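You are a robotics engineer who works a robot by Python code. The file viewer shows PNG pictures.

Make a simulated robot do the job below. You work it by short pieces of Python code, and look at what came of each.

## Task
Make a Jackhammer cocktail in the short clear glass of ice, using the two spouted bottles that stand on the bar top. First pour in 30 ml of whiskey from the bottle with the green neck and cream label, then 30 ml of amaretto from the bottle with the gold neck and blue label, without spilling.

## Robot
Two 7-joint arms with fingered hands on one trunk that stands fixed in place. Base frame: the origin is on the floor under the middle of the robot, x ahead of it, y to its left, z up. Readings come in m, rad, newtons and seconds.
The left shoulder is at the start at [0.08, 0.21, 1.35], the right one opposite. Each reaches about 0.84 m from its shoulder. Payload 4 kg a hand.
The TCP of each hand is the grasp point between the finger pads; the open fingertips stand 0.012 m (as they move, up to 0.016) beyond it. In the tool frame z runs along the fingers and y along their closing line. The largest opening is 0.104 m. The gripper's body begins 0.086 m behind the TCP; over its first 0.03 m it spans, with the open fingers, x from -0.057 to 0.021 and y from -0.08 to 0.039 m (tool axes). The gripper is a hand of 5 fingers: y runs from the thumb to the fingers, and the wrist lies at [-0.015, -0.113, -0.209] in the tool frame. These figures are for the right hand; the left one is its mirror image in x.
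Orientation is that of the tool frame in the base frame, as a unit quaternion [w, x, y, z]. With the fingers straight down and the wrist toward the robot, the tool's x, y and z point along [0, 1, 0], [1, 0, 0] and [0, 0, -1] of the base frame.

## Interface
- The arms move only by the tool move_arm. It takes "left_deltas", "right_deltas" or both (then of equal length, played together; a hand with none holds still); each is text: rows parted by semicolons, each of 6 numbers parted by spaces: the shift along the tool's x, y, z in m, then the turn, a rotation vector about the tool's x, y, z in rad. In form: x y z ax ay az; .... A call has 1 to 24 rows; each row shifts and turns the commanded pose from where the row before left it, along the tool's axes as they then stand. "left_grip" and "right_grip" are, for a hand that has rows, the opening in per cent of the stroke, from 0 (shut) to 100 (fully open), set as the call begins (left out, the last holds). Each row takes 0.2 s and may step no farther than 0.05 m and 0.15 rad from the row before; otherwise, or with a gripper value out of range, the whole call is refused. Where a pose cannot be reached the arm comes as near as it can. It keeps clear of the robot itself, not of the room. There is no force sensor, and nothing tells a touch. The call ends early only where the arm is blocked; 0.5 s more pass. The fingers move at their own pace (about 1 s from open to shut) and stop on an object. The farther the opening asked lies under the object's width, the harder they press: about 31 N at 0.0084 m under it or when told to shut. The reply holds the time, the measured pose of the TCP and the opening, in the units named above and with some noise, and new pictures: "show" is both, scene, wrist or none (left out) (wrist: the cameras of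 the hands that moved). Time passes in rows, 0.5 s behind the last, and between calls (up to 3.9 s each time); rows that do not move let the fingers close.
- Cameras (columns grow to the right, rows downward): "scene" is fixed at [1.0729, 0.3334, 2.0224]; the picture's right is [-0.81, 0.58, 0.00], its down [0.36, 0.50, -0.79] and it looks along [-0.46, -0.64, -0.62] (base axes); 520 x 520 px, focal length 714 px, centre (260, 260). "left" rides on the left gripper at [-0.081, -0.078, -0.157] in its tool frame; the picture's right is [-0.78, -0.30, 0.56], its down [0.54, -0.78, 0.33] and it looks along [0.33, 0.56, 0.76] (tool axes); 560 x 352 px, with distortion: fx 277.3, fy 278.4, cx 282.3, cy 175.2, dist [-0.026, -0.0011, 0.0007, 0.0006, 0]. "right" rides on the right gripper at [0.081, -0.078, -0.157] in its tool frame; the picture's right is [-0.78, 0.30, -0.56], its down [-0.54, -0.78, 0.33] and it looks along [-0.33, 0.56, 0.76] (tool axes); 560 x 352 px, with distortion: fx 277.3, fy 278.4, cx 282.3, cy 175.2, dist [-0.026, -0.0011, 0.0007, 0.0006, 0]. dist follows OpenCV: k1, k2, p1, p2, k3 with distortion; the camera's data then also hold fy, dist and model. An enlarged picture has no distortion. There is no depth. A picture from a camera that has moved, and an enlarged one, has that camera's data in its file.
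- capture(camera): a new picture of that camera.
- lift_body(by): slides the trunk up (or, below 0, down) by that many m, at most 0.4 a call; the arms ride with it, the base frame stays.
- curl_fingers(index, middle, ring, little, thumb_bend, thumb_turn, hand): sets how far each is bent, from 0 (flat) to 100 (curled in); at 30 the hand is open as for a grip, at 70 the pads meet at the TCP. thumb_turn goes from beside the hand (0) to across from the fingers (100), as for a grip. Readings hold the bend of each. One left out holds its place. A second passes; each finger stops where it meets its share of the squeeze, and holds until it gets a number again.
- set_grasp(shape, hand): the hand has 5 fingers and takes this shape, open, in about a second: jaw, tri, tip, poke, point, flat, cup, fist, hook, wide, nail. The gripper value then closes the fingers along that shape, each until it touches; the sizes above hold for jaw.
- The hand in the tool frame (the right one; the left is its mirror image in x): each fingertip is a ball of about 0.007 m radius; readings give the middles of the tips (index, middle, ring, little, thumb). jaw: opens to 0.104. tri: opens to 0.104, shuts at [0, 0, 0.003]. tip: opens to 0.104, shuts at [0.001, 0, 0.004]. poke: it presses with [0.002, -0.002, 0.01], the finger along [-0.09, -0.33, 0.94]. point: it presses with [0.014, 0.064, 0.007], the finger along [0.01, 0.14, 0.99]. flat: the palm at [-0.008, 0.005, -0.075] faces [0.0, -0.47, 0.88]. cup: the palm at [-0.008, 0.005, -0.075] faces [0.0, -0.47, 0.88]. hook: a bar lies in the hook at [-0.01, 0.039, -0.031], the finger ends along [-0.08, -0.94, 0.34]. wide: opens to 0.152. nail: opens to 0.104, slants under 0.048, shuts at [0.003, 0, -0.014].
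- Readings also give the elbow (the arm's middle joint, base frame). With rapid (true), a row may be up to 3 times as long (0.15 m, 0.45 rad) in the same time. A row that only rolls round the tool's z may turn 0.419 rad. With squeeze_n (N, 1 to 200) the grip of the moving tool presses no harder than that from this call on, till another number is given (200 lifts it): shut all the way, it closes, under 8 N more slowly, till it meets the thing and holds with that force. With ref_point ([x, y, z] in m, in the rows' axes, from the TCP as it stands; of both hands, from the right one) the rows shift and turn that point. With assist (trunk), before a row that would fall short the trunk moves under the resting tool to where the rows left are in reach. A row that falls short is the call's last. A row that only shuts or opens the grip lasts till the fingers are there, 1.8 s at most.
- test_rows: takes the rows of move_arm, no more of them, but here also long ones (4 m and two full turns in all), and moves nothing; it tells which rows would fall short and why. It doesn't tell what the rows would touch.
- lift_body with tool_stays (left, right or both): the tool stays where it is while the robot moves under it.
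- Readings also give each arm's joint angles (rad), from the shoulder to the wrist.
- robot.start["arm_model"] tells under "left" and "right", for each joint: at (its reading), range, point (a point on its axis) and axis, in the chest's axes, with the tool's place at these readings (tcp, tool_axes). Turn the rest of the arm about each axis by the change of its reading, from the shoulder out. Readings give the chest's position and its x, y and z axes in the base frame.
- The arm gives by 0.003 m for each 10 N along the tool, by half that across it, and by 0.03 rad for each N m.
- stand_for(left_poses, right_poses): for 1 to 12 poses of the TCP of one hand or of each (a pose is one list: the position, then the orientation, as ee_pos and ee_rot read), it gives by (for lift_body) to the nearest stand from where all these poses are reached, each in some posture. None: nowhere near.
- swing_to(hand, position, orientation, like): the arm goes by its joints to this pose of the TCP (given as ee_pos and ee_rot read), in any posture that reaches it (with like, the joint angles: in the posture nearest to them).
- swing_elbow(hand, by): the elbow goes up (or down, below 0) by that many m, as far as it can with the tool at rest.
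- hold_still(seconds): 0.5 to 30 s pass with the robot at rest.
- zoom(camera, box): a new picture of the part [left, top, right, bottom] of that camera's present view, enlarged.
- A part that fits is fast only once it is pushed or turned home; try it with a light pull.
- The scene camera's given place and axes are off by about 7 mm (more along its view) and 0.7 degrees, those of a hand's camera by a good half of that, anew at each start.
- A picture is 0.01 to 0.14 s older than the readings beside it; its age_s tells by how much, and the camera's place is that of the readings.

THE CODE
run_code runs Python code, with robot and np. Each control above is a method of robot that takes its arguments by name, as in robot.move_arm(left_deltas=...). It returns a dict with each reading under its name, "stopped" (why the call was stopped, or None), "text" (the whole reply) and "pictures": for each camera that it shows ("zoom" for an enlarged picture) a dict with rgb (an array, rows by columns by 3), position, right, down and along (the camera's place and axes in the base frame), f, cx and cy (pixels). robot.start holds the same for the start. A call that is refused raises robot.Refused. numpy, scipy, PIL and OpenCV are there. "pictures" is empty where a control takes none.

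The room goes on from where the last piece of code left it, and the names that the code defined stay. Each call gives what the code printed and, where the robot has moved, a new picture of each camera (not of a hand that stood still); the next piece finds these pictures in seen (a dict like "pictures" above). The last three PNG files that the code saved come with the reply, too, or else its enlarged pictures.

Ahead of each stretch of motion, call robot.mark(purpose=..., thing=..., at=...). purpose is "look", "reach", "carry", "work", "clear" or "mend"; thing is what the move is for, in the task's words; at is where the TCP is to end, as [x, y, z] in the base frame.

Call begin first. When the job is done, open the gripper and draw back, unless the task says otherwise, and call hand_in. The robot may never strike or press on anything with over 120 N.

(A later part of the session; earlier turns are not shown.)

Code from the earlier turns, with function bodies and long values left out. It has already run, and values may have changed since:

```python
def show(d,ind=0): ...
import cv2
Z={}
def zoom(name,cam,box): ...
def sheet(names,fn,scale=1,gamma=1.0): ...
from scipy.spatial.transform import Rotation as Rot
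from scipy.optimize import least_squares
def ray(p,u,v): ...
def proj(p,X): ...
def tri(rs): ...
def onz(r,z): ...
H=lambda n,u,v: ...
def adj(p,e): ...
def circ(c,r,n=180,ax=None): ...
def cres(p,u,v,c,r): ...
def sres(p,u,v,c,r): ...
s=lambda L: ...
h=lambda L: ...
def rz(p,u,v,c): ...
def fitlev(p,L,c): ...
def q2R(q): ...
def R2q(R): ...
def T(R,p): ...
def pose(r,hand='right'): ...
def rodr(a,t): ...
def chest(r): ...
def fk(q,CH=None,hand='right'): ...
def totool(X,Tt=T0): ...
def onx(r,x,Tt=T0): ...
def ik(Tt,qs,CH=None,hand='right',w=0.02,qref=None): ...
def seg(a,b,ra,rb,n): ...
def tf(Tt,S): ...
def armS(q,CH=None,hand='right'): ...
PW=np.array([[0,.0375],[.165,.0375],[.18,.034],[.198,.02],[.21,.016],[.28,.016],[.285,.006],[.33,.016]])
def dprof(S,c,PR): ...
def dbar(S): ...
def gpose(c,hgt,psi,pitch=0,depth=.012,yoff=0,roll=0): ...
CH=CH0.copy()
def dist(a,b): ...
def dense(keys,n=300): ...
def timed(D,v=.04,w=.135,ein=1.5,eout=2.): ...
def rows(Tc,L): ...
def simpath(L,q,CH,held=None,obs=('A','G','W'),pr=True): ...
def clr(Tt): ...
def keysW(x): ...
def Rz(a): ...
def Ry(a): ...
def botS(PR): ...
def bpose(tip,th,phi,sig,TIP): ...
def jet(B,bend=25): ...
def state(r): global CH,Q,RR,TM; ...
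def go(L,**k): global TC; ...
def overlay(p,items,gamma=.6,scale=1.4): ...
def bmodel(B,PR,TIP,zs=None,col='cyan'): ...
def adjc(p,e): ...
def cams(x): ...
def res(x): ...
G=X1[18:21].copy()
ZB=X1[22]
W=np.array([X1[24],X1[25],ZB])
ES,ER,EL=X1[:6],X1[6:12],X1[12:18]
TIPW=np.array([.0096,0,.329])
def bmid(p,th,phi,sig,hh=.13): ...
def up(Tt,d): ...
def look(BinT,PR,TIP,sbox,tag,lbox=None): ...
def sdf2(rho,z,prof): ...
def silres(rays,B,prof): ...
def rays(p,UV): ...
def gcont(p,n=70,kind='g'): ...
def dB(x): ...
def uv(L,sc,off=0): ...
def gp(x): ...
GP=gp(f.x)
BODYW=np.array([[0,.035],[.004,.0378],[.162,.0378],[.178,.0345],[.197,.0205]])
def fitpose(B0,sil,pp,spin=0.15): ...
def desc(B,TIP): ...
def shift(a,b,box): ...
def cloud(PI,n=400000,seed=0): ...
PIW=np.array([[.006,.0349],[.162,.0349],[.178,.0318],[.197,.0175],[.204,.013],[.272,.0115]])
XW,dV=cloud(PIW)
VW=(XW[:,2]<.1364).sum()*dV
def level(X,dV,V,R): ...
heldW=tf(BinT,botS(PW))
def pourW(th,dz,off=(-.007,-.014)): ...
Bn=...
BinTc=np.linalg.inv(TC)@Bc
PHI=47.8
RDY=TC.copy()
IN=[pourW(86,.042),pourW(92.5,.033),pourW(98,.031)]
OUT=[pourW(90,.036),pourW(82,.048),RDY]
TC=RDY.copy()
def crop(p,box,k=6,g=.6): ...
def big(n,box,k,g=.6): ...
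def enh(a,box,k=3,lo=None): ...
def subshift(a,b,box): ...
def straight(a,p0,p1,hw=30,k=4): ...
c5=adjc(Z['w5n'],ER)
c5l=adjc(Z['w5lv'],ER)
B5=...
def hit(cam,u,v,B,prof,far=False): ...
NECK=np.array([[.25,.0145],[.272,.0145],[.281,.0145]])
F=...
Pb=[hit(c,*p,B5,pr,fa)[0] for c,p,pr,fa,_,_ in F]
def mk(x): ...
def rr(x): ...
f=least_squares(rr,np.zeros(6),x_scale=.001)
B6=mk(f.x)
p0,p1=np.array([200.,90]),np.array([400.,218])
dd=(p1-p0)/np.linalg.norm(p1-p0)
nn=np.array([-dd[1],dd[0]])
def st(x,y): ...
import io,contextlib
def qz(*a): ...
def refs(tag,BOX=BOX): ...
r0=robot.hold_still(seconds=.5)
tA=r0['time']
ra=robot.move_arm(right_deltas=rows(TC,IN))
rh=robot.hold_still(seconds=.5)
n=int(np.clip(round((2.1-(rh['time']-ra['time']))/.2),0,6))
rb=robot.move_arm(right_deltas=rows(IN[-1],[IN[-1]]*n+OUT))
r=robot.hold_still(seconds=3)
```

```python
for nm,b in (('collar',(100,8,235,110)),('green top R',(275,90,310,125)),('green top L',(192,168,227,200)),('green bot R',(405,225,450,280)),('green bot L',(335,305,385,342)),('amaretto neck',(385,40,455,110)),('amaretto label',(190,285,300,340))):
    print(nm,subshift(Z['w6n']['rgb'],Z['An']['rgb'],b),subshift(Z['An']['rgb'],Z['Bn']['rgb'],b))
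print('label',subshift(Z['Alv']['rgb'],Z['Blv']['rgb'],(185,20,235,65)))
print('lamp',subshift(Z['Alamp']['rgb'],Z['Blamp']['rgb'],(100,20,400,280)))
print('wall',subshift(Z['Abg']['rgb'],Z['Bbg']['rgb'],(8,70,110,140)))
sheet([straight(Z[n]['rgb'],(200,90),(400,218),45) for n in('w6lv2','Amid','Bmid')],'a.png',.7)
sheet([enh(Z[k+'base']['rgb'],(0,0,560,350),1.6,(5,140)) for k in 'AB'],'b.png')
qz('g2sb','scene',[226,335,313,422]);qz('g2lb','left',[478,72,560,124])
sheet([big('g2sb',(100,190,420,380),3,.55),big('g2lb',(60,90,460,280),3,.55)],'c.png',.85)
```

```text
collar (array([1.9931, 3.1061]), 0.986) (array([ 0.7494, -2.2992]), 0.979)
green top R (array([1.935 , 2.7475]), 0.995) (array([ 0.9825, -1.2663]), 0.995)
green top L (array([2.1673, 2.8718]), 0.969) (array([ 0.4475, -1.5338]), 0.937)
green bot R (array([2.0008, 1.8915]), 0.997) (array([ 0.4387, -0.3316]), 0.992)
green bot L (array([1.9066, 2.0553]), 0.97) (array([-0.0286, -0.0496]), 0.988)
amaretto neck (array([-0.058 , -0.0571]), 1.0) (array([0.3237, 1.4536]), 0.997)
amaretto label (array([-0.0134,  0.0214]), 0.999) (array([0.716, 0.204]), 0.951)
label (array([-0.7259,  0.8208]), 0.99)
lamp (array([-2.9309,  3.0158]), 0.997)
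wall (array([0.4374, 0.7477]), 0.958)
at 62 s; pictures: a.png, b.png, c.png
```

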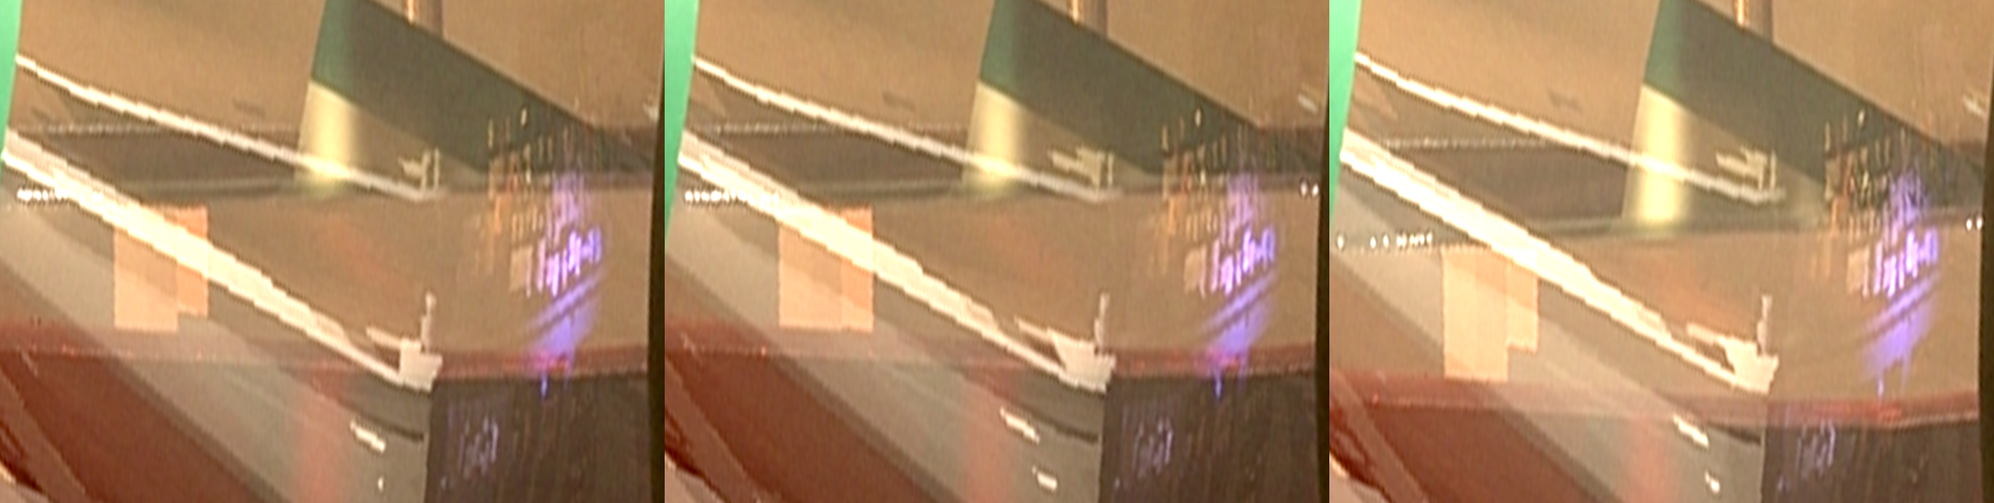

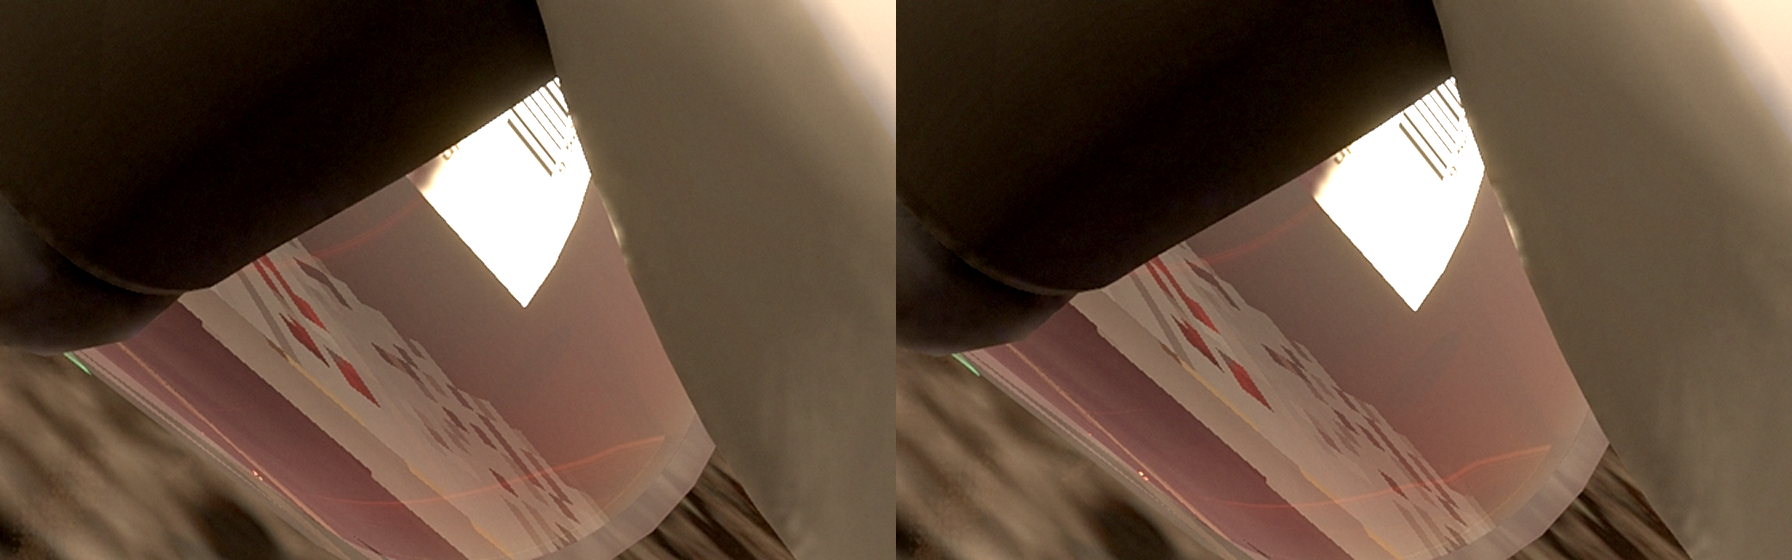

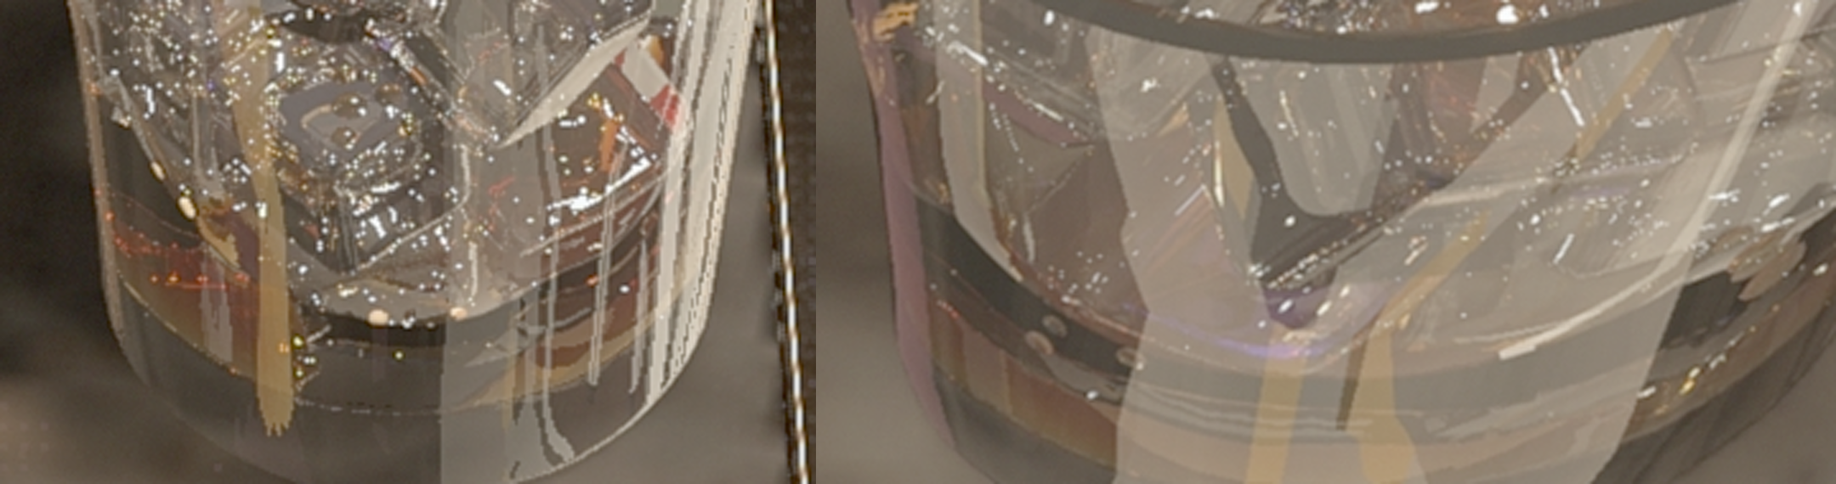

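```python
def edge_shift(a,b,p0,p1,y0,y1,x0,x1):
    p0,p1=np.array(p0,float),np.array(p1,float);d=(p1-p0)/np.linalg.norm(p1-p0);n=np.array([-d[1],d[0]])
    def prof(im,ys):
        s_,t_=np.meshgrid(np.arange(x0,x1,.5),ys);mp=p0+s_[...,None]*d+t_[...,None]*n
        return np.median(cv2.remap(im.astype(np.float32),mp[...,0].astype(np.float32),mp[...,1].astype(np.float32),cv2.INTER_CUBIC),1)
    ys=np.arange(y0,y1,.1);pa=prof(a,ys);pa=pa-pa.mean(0);sh=np.arange(-4,24,.1);sc=[]
    for s_ in sh:
        pb=prof(b,ys+s_);pb=pb-pb.mean(0);sc.append((pa*pb).sum()/np.sqrt((pa**2).sum()*(pb**2).sum()))
    return sh[np.argmax(sc)],max(sc)
def relvol(a,b,Ba,near=(22.3,168,228),far=(-10.5,160,228),verbose=True):
    cn=adjc(Z[a+'n'],ER);cl=adjc(Z[a+'lv'],ER);cm=adjc(Z[a+'mid'],ER);cb=adjc(Z[a+'base'],ER)
    FF=[('n',cn,(168,50),NECK,False,(100,8,235,110),.7),('n',cn,(299,103),GP,False,(280,88,315,123),.3),('n',cn,(213,180),GP,False,(197,165,232,197),.3),('n',cn,(443,250),GP,False,(408,225,453,280),.3),('n',cn,(360,335),GP,False,(338,305,388,342),.3),('lv',cl,(216,35),BODYW,True,(185,20,235,65),.4),('base',cb,(328,190),BODYW,False,(305,160,345,200),.4)]
    Pb=[hit(c,*p,Ba,pr,fa)[0] for _,c,p,pr,fa,_,_ in FF];SH=[subshift(Z[a+k]['rgb'],Z[b+k]['rgb'],bx)[0] for k,_,_,_,_,bx,_ in FF]
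    mk=lambda x:Ba@T(np.eye(3),[0,0,.135])@T(Rot.from_rotvec(x[3:]).as_matrix(),x[:3])@T(np.eye(3),[0,0,-.135])
    rr=lambda x:np.r_[np.concatenate([(proj(F_[1],mk(x)[:3,:3]@P+mk(x)[:3,3])[0]-proj(F_[1],Ba[:3,:3]@P+Ba[:3,3])[0]-sh)/F_[6] for F_,P,sh in zip(FF,Pb,SH)]),x[:3]/.001,x[3:]/[.05,.05,.02]]
    f=least_squares(rr,np.zeros(6),x_scale=.001);Bb=mk(f.x)
    GG=[('n',(385,40,455,110),.27),('n',(190,285,300,340),.25),('lamp',(100,20,400,280),.6),('bg',(8,70,110,140),1.)]
    def rg(x):
        o=[]
        for k,bx,dp in GG:
            c=adjc(Z[a+k],ER);u,v=(bx[0]+bx[2])/2,(bx[1]+bx[3])/2;oo,d=ray(c,u,v);X=oo+d*dp
            o.append((proj(adj(c,x),X)[0]-[u,v]-BS[k,bx])/(.3 if k!='bg' else .6))
        return np.r_[np.concatenate(o),x[:3]/.001,x[3:]/.006]
    BS={(k,bx):subshift(Z[a+k]['rgb'],Z[b+k]['rgb'],bx)[0] for k,bx,_ in GG}
    g=least_squares(rg,np.zeros(6),x_scale=.001)
    Rc=lambda p:np.c_[p['right'],p['down'],p['along']]
    dread=Rot.from_matrix(Rc(Z[b+'n'])@Rc(Z[a+'n']).T).as_rotvec()
    if verbose: print('bottle',f.x,abs(f.fun).max().round(1),'camera',g.x,abs(g.fun).max().round(1),'by readings',dread)
    out=[]
    for (y,x0,x1),fa in((near,False),(far,True)):
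        sh,sc=edge_shift(Z[a+'mid']['rgb'],Z[b+'mid']['rgb'],p0,p1,y-7,y+7,x0,x1);pa=p0+dd*(x0+x1)/2+nn*y;pb=pa+nn*sh
        Xa,_=hit(cm,*pa,Ba,PIW,fa);Xb,_=hit(cm,*pb,Bb,PIW,fa)
        ua=Ba[2,:3];res_=[]
        for rv in(g.x[3:],dread):
            ub=(Rot.from_rotvec(rv).as_matrix()@Bb[:3,:3])[2];res_.append(((XW@ua<ua@Xa).sum()-(XW@ub<ub@Xb).sum())*dV)
        print('edge shift px',round(sh,2),round(sc,3),'ml',np.round(res_,1),'abs before',round((XW@ua<ua@Xa).sum()*dV));out.append(res_[0])
    return out,T(Rot.from_rotvec(g.x[3:]).as_matrix(),np.zeros(3)),Bb
def hit(cam,u,v,B,prof,far=False):
    o,d=ray(cam,u,v);Bi=np.linalg.inv(B);t=np.linspace(.03,.35,16000);Xb=(o+t[:,None]*d)@Bi[:3,:3].T+Bi[:3,3]
    sd=sdf2(np.hypot(Xb[:,0],Xb[:,1]),Xb[:,2],prof);i=np.where(sd<0)[0]
    k=sd.argmin() if len(i)==0 else(i[-1] if far else i[0]);return Xb[k],t[k]
def camT(p): return T(np.c_[p['right'],p['down'],p['along']],p['position'])
BA_=camT(Z['An'])@np.linalg.inv(camT(Z['w5n']))@B6@T(np.eye(3),[0,0,-.0007]);desc(BA_,TIPW)
o,_,BB_=relvol('A','B',BA_)
```

```text
tilt 78.0 heading 48.4 spin 39.0 tip-G [-0.0096 -0.0113  0.0542]
bottle [ 0.0002 -0.0001  0.0001 -0.005  -0.0026 -0.0021] 1.1 camera [-0.0003  0.0008 -0.0007 -0.0032 -0.0009  0.0007] 0.8 by readings [-0.0028 -0.0031  0.0022]
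edge shift px 9.1 0.995 ml [17.1 16.4] abs before 477
edge shift px 6.4 0.992 ml [17.1 16.5] abs before 480
at 62 s; pictures: none, as the robot has not moved
```

```python
GG=[('w5n','w6n',(385,40,455,110),.27),('w5n','w6n',(190,285,300,340),.25),('w5lv','w6lv2',(5,20,60,150),.25),('w5r','Abg',(400,10,500,90),.6),('w5r','Abg',(8,70,110,140),1.)]
BS=[subshift(Z[a]['rgb'],Z[b]['rgb'],bx)[0] for a,b,bx,_ in GG];print(BS)
def rg(x):
    o=[]
    for (a,b,bx,dp),sh in zip(GG,BS):
        c=adjc(Z[a],ER);u,v=(bx[0]+bx[2])/2,(bx[1]+bx[3])/2;oo,d=ray(c,u,v);o.append((proj(adj(c,x),oo+d*dp)[0]-[u,v]-sh)/.3)
    return np.r_[np.concatenate(o),x[:3]/.001,x[3:]/.006]
g=least_squares(rg,np.zeros(6),x_scale=.001);print(g.x,g.fun.round(1))
for (y,x0,x1),fa in(((14.9,168,228),False),((-14.7,160,228),True)):
    sh,sc=edge_shift(Z['w5lv']['rgb'],Z['w6lv2']['rgb'],p0,p1,y-7,y+7,x0,x1);pa=p0+dd*(x0+x1)/2+nn*y;pb=pa+nn*sh
    Xa,_=hit(c5l,*pa,B5,PIW,fa);Xb,_=hit(c5l,*pb,B6,PIW,fa);ua=B5[2,:3];ub=(Rot.from_rotvec(g.x[3:]).as_matrix()@B6[:3,:3])[2]
    print(sh,sc,((XW@ua<ua@Xa).sum()-(XW@ub<ub@Xb).sum())*dV)
```

```text
[array([-0.1022, -1.2916]), array([ 0.6803, -2.0571]), array([ 0.8965, -3.0884]), array([ 0.7793, -1.1346]), array([1.8261, 0.0517])]
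[-0.0015  0.0002 -0.0001  0.0032  0.0001  0.0033] [-0.1 -0.3  0.3  0.5 -0.  -0.1  0.2  0.3 -0.4 -0.2 -1.5  0.2 -0.1  0.5  0.   0.6]
7.10000000000001 0.9923005 3.3759826772000006
3.800000000000007 0.9875579 5.520800846400001
at 62 s; pictures: none, as the robot has not moved
```

```python
refs('C')
IN4=[pourW(84.5,.044),pourW(89.5,.034),pourW(94,.029),pourW(98,.027)]
rb=robot.move_arm(right_deltas=rows(TC,IN4+[IN4[-1]]*5+OUT));state(rb)
r=robot.hold_still(seconds=3);state(r)
refs('D');qz('g3s','scene',[225,318,315,408]);qz('g3l','left',[470,40,560,125])
BC_=camT(Z['Cn'])@np.linalg.inv(camT(Z['An']))@BB_;desc(BC_,TIPW)
o,_,BD_=relvol('C','D',BC_,near=(31.4,165,225),far=(-4.1,160,228))
sheet(['g3s','g3l'],'b.png',1.6,.6)
sheet([straight(Z[n]['rgb'],(200,90),(400,218),45) for n in('Bmid','Cmid','Dmid')],'a.png',.7)
```

```text
t 71.8 stopped None pos [ 0.4488 -0.5265  1.1832] off cmd (tool) [ 0.001   0.0002 -0.0007] [-0.002  0.004  0.001] w 0.054
  q [ 1.599  1.288 -1.983  2.012 -0.489 -1.506  1.801] elbow [0.0506, -0.4998, 1.2722] chest [0.0035, -0.0033, 1.3501] bend [47.0, 46.0, 45.0, 47.0, 55.0, 100.0]
t 75.1 stopped None pos [ 0.4489 -0.5266  1.1831] off cmd (tool) [ 0.001   0.0002 -0.0005] [ 0.002 -0.001 -0.001] w 0.054
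  q [ 1.599  1.29  -1.983  2.012 -0.489 -1.506  1.799] elbow [0.0506, -0.4998, 1.2722] chest [0.0036, -0.0036, 1.3501] bend [47.0, 46.0, 45.0, 48.0, 55.0, 100.0]
tilt 77.7 heading 48.7 spin 38.6 tip-G [-0.0092 -0.0098  0.0549]
bottle [ 0.0001 -0.0003  0.0001 -0.0057 -0.0075 -0.0008] 1.8 camera [ 0.001  -0.0005  0.0003  0.0028  0.0017  0.0001] 1.0 by readings [ 0.0056  0.0044 -0.0006]
edge shift px 6.2 0.998 ml [5.1 3.4] abs before 461
edge shift px 3.1 0.937 ml [6.1 7.7] abs before 463
at 79 s; pictures: scene, b.png, a.png
```

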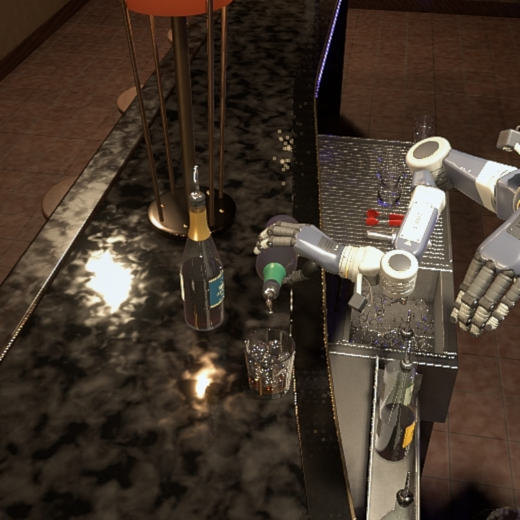

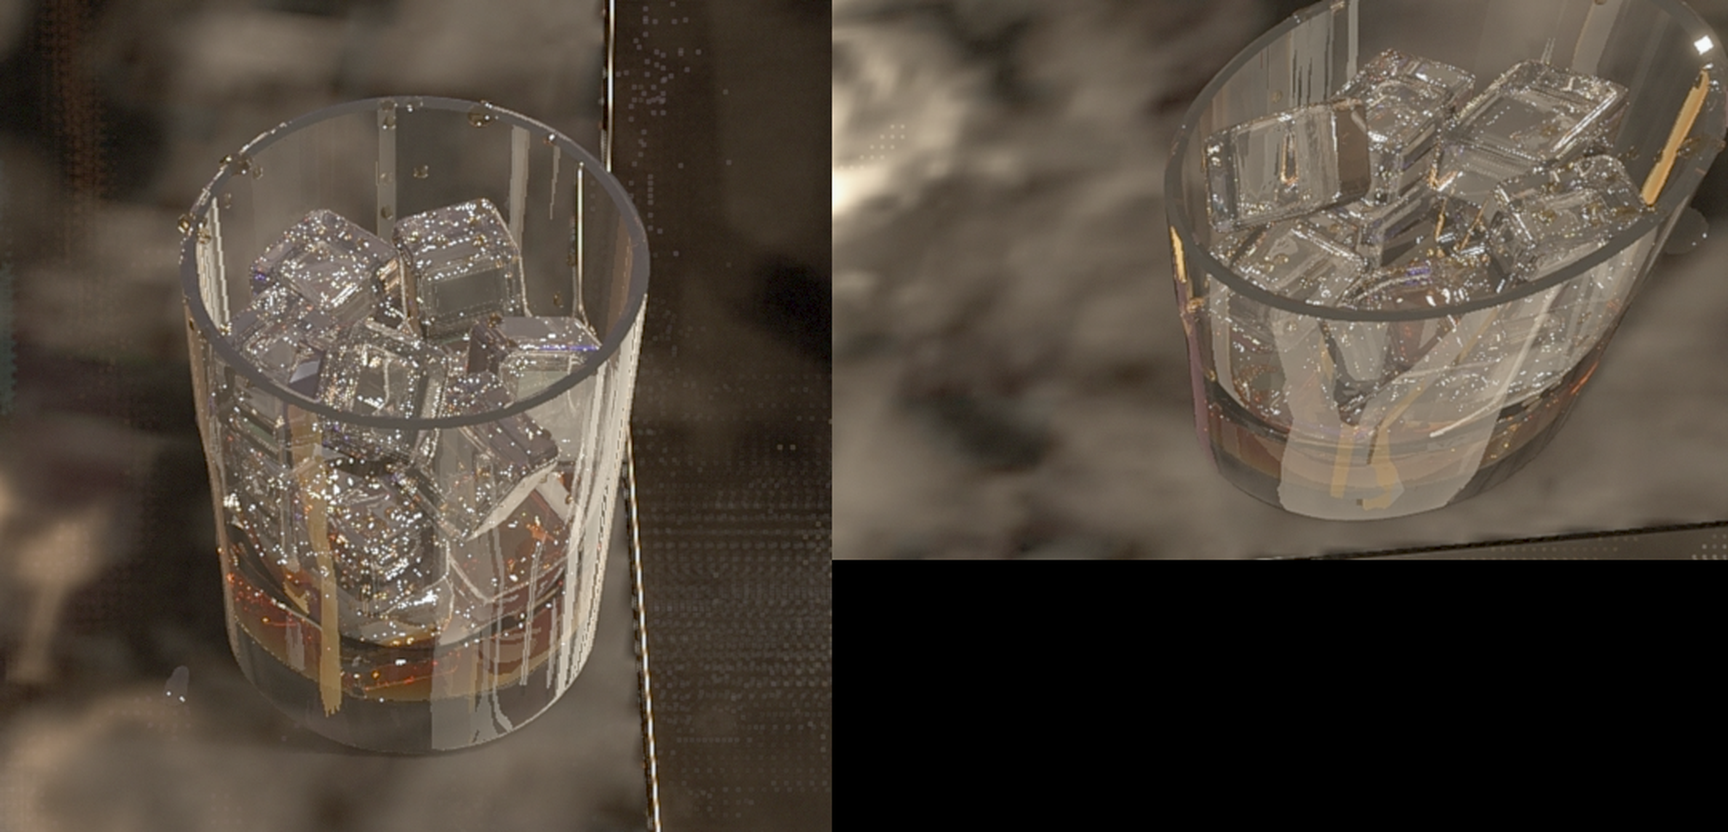

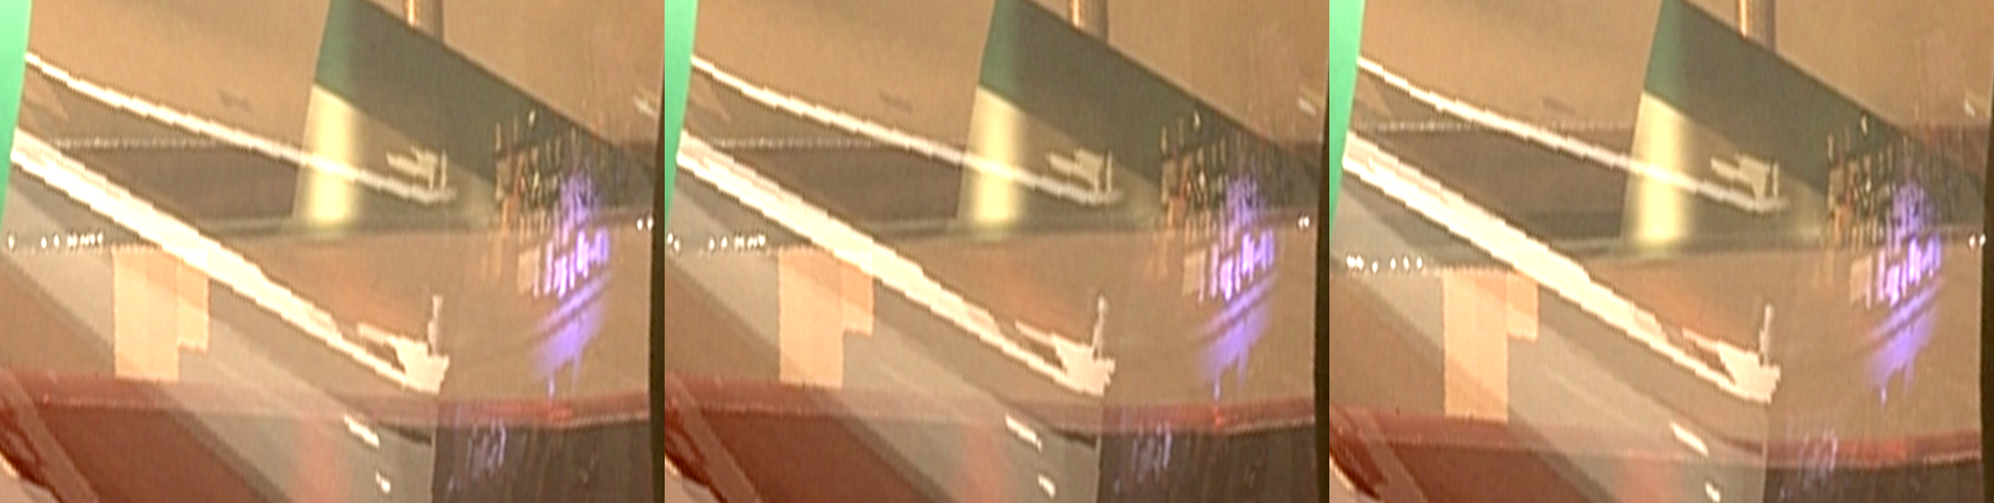

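```python
qz('g3w','scene',[180,275,360,455]);qz('g3lw','left',[440,10,560,150]);qz('g3r','right',[0,100,260,352])
sheet(['g3w'],'a.png',2.2,.6);sheet(['g3lw','g3r'],'b.png',1.7,.55)
```

```text
at 84 s; pictures: a.png, b.png
```

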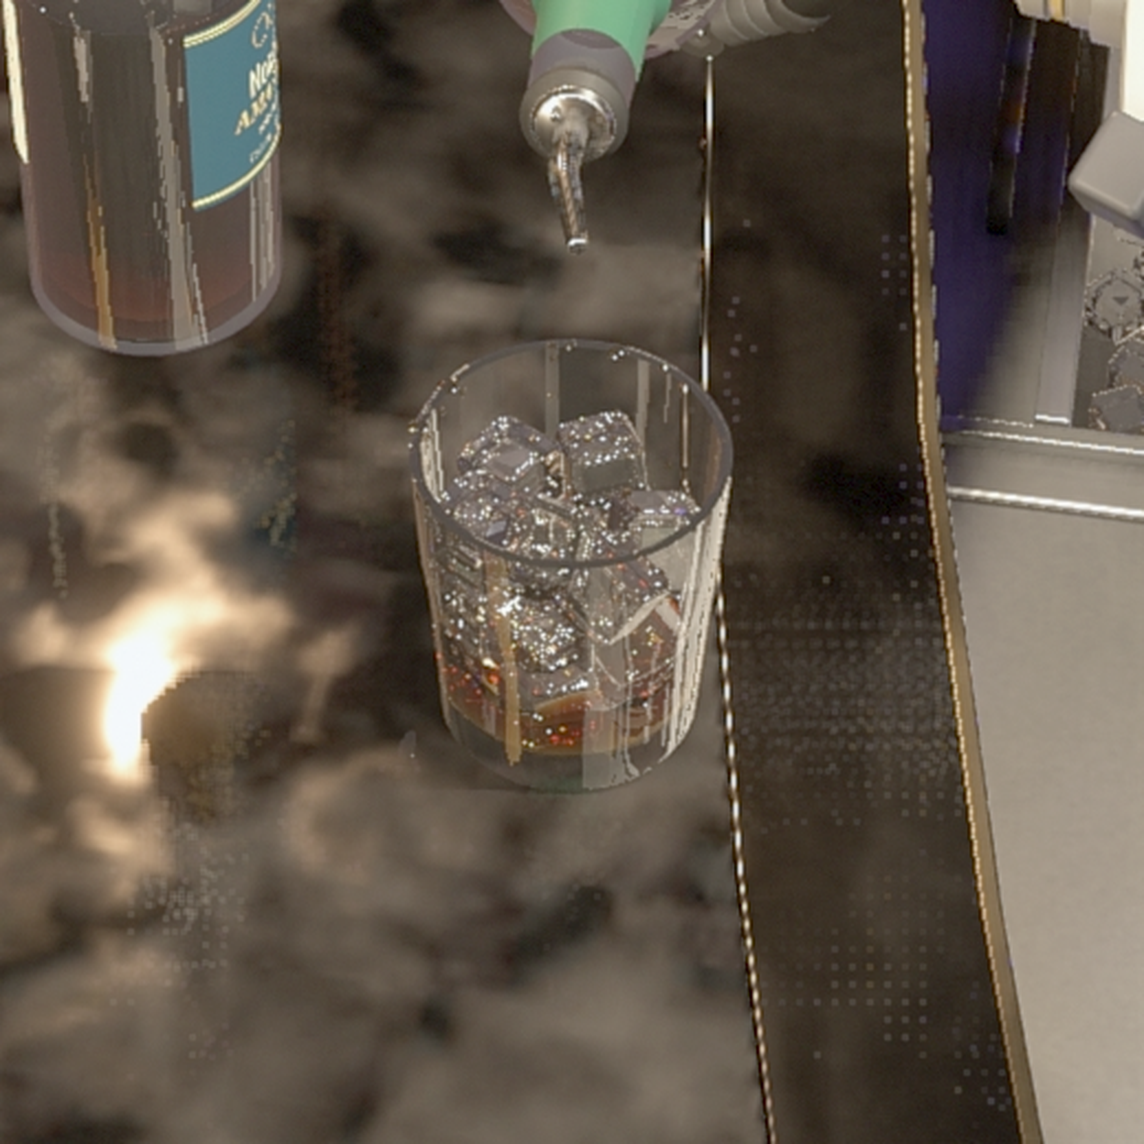

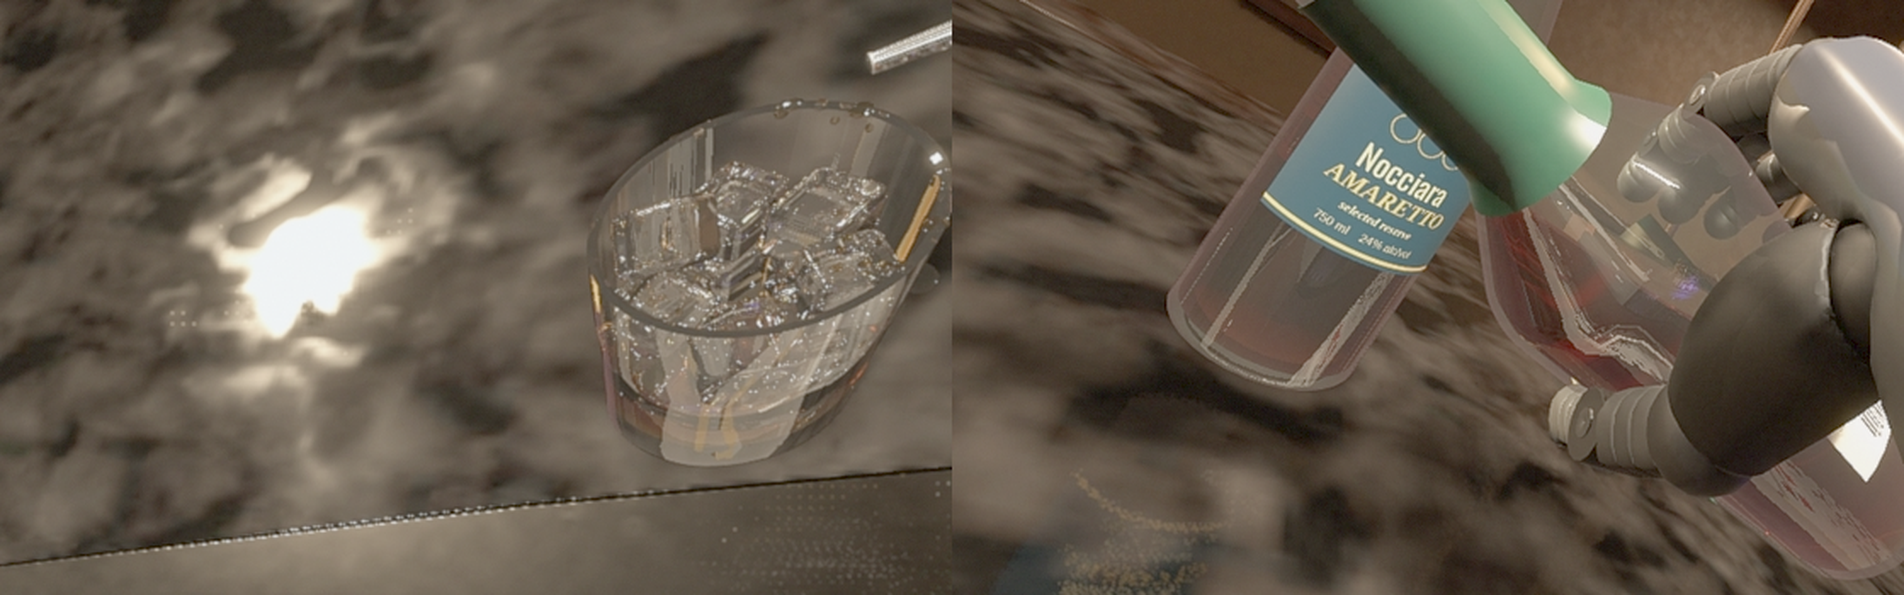

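```python
Xt,e=tri([ray(adjc(Z['g3w'],ES),577/2.2,246/2.2),ray(adjc(Z['g3lw'],EL),872/1.7,62/1.7)]);print('tip-G',Xt-G,e)
cor=(Xt-G)-np.array([-.0076,-.0141,.0556])
def pw2(th,dz): return up(pourW(th,dz,off=(-.004,-.008)),-cor)
IN5=[pw2(86,.033),pw2(92.5,.022),pw2(98,.017)];OUT5=[pw2(90,.023),pw2(82,.043),RDY]
Ls=IN5+[IN5[-1]]*3+OUT5
print(simpath(Ls,Q,CH,heldW,obs=('A','G'),pr=False)[1]);assert np.linalg.norm(cor)<.008
refs('E')
rb=robot.move_arm(right_deltas=rows(TC,Ls));state(rb)
r=robot.hold_still(seconds=2.5);state(r)
refs('F');qz('g4s','scene',[225,318,315,408]);qz('g4l','left',[470,40,560,125])
BE_=camT(Z['En'])@np.linalg.inv(camT(Z['Cn']))@BD_;desc(BE_,TIPW)
o,_,BF_=relvol('E','F',BE_,near=(37.6,160,220),far=(-1,160,228))
sheet(['g4s','g4l'],'b.png',1.6,.6)
```

```text
tip-G [-0.0104 -0.0126  0.0578] [0.0002 0.0002]
{'hA': np.float64(0.046), 'aA': np.float64(0.268), 'bA': np.float64(0.058), 'hG': np.float64(0.078), 'aG': np.float64(0.173), 'bG': np.float64(0.018), 'bar': np.float64(0.041), 'bbar': np.float64(0.049)}
t 93.1 stopped None pos [ 0.4478 -0.5276  1.1844] off cmd (tool) [-0.0005  0.0014 -0.0011] [-0.002  0.002  0.005] w 0.054
  q [ 1.6    1.29  -1.983  2.014 -0.49  -1.506  1.803] elbow [0.0545, -0.5011, 1.2737] chest [0.003, -0.0034, 1.35] bend [47.0, 46.0, 45.0, 48.0, 55.0, 100.0]
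t 95.9 stopped None pos [ 0.4486 -0.5257  1.184 ] off cmd (tool) [ 0.0013  0.0004 -0.0018] [-0.005 -0.     0.003] w 0.054
  q [ 1.599  1.29  -1.983  2.014 -0.492 -1.508  1.803] elbow [0.0521, -0.5014, 1.2751] chest [0.0036, -0.0036, 1.35] bend [47.0, 46.0, 45.0, 48.0, 55.0, 100.0]
tilt 77.1 heading 48.5 spin 39.0 tip-G [-0.0081 -0.0112  0.0566]
bottle [-0.      0.0001 -0.0003 -0.0169 -0.0029  0.0068] 2.7 camera [-0.0003  0.0002  0.0007 -0.0021 -0.0053  0.0003] 0.9 by readings [-0.0014 -0.0075 -0.0018]
edge shift px 5.6 0.999 ml [6.9 6.1] abs before 457
edge shift px 3.8 0.927 ml [6.3 5.8] abs before 456
at 99 s; pictures: scene, b.png
```

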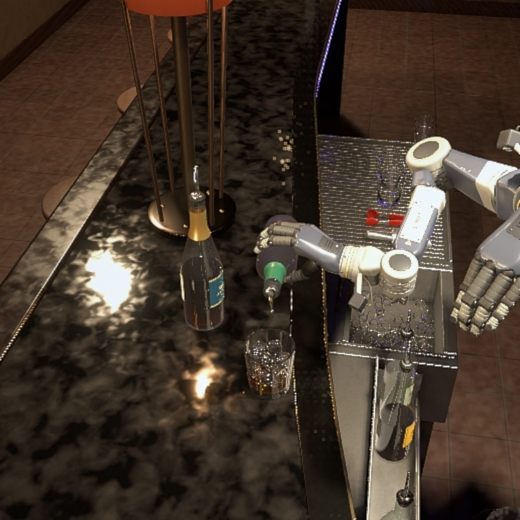

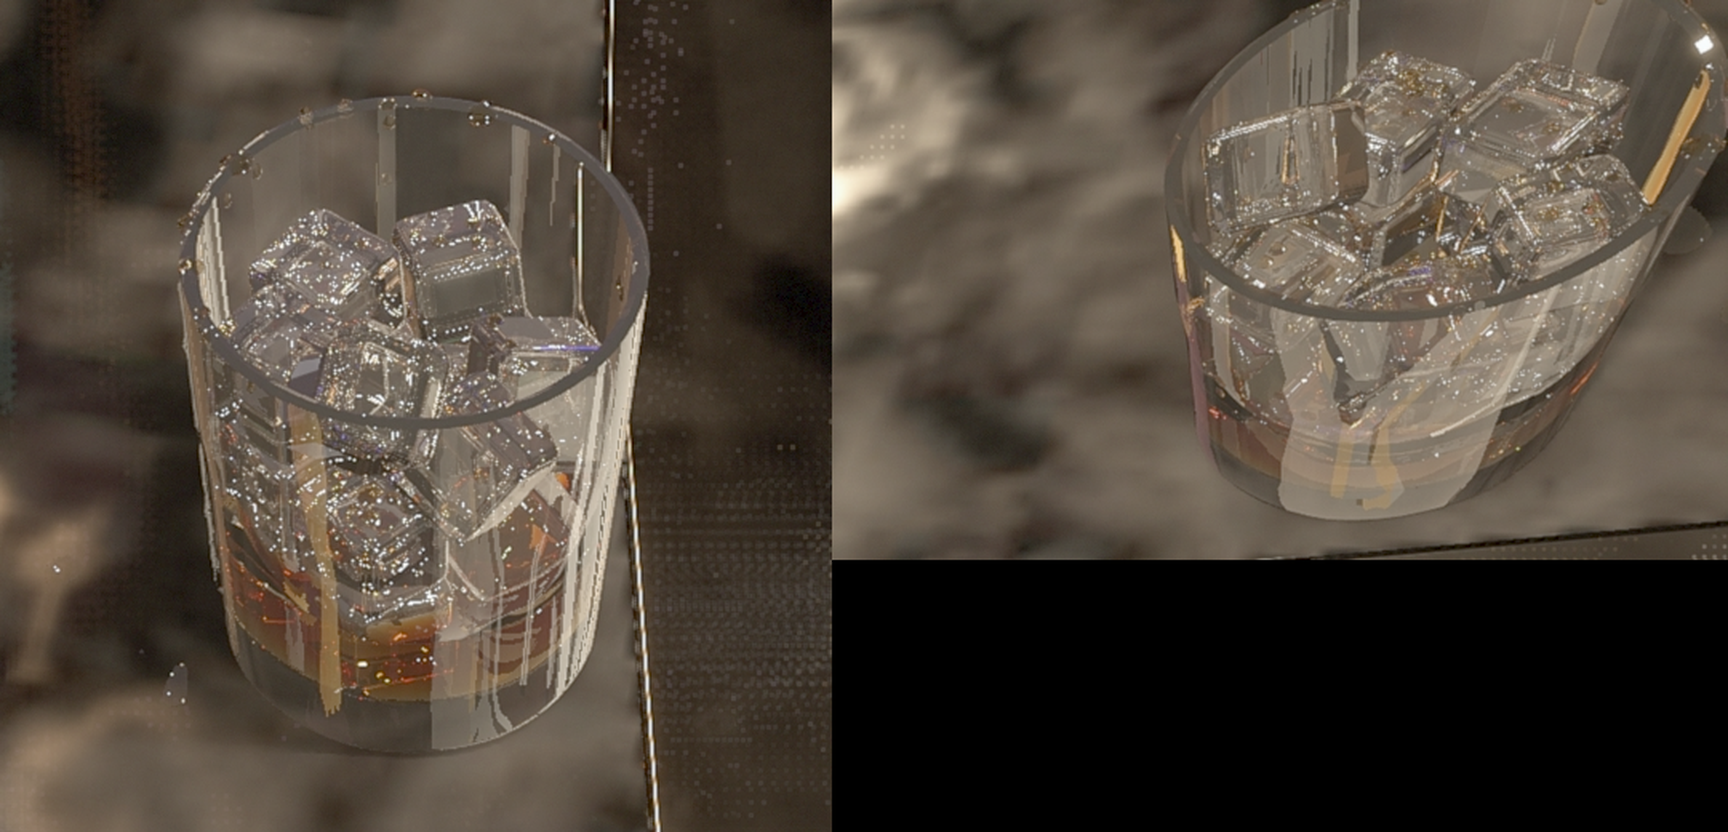

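```python
Bc=TC@BinTc;dB_=np.linalg.inv(B5)@(camT(Z['w5n'])@np.linalg.inv(camT(Z['En']))@BF_);print(dB_)
BinT=BinTc@dB_;TinB=np.linalg.inv(BinT);heldW=tf(BinT,botS(PW));desc(TC@BinT,TIPW)
def upright(c,hgt,psi):
    R=TinB[:3,:3][:,2];a=np.degrees(np.arctan2(R[1],R[0]));return T(Rz(psi-a),np.array([c[0],c[1],ZB+hgt])),psi-a
Bh,spn=upright(W,.045,4);print('spin at set-down',spn)
kr=[TC,bmid([.465,-.455,1.30],35,PHI,44)@TinB,bmid([.57,-.435,1.345],6,PHI,spn-PHI-5)@TinB,bmid([.695,-.485,1.325],0,PHI,spn-PHI-4)@TinB,Bh@TinB]
LR=timed(dense(kr),v=.032,w=.12,eout=3)
q3,wst=simpath(LR,Q,CH,heldW,obs=('A','G'),pr=False);print(len(LR),wst);assert min(wst.values())>.025 and len(LR)<=24
print(robot.test_rows(right_deltas=rows(TC,LR))['text'])
robot.mark(purpose='carry',thing='whiskey bottle back to its place',at=[float(v) for v in (upright(W,0,4)[0]@TinB)[:3,3]])
r=go(LR)
look(BinT,PW,TIPW,[50,170,270,390],'w7');qz('w7n','right',[40,0,290,210]);qz('w7t','scene',[62,185,162,285]);qz('w7b','scene',[72,275,172,375])
sheet(['w7t','w7b','w7n'],'c.png',1.2,.6)
```

```text
[[ 0.9997  0.0041 -0.0252  0.004 ]
 [-0.0031  0.9992  0.0402 -0.0058]
 [ 0.0253 -0.0401  0.9989 -0.0005]
 [ 0.      0.      0.      1.    ]]
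tilt 77.0 heading 48.7 spin 39.1 tip-G [-0.0112 -0.0137  0.0633]
spin at set-down 99.77752686978047
21 {'hA': np.float64(0.047), 'aA': np.float64(0.068), 'bA': np.float64(0.053), 'hG': np.float64(0.086), 'aG': np.float64(0.082), 'bG': np.float64(0.041), 'bar': np.float64(0.056), 'bbar': np.float64(0.037)}
every row is in reach
right fingertips at the last pose, as now bent (base frame): [[0.784, -0.57, 1.266], [0.779, -0.572, 1.25], [0.77, -0.575, 1.235], [0.753, -0.576, 1.224], [0.774, -0.496, 1.257]]
t 108.9 stopped None pos [ 0.7767 -0.535   1.2585] off cmd (tool) [0.0011 0.0002 0.0003] [-0.    -0.006 -0.008] w 0.0549
  q [ 0.796  1.258 -1.011  0.857  0.065 -0.653  2.225] elbow [0.265, -0.4223, 1.2468] chest [0.007, -0.0031, 1.3495] bend [46.0, 46.0, 45.0, 47.0, 57.0, 100.0]
w7r (350, 560, 3) {'position': array([ 0.6475, -0.4618,  1.3842]), 'right': array([-0.7512, -0.3908, -0.5319]), 'down': array([ 0.0696,  0.7545, -0.6525]), 'along': array([ 0.6564, -0.5272, -0.5396]), 'f': np.float64(264.3), 'cx': np.float64(283.1), 'cy': np.float64(174.6), 'age_s': np.float64(0.049)}
w7s (520, 520, 3) {'position': array([1.0729, 0.3334, 2.0224]), 'right': array([-0.8138,  0.5812,  0.    ]), 'down': array([ 0.3575,  0.5005, -0.7885]), 'along': array([-0.4583, -0.6416, -0.6151]), 'f': np.float64(1688.4), 'cx': np.float64(496.4), 'cy': np.float64(212.7), 'age_s': np.float64(0.052)}
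at 113 s; pictures: scene, right, a.png, b.png, c.png
```

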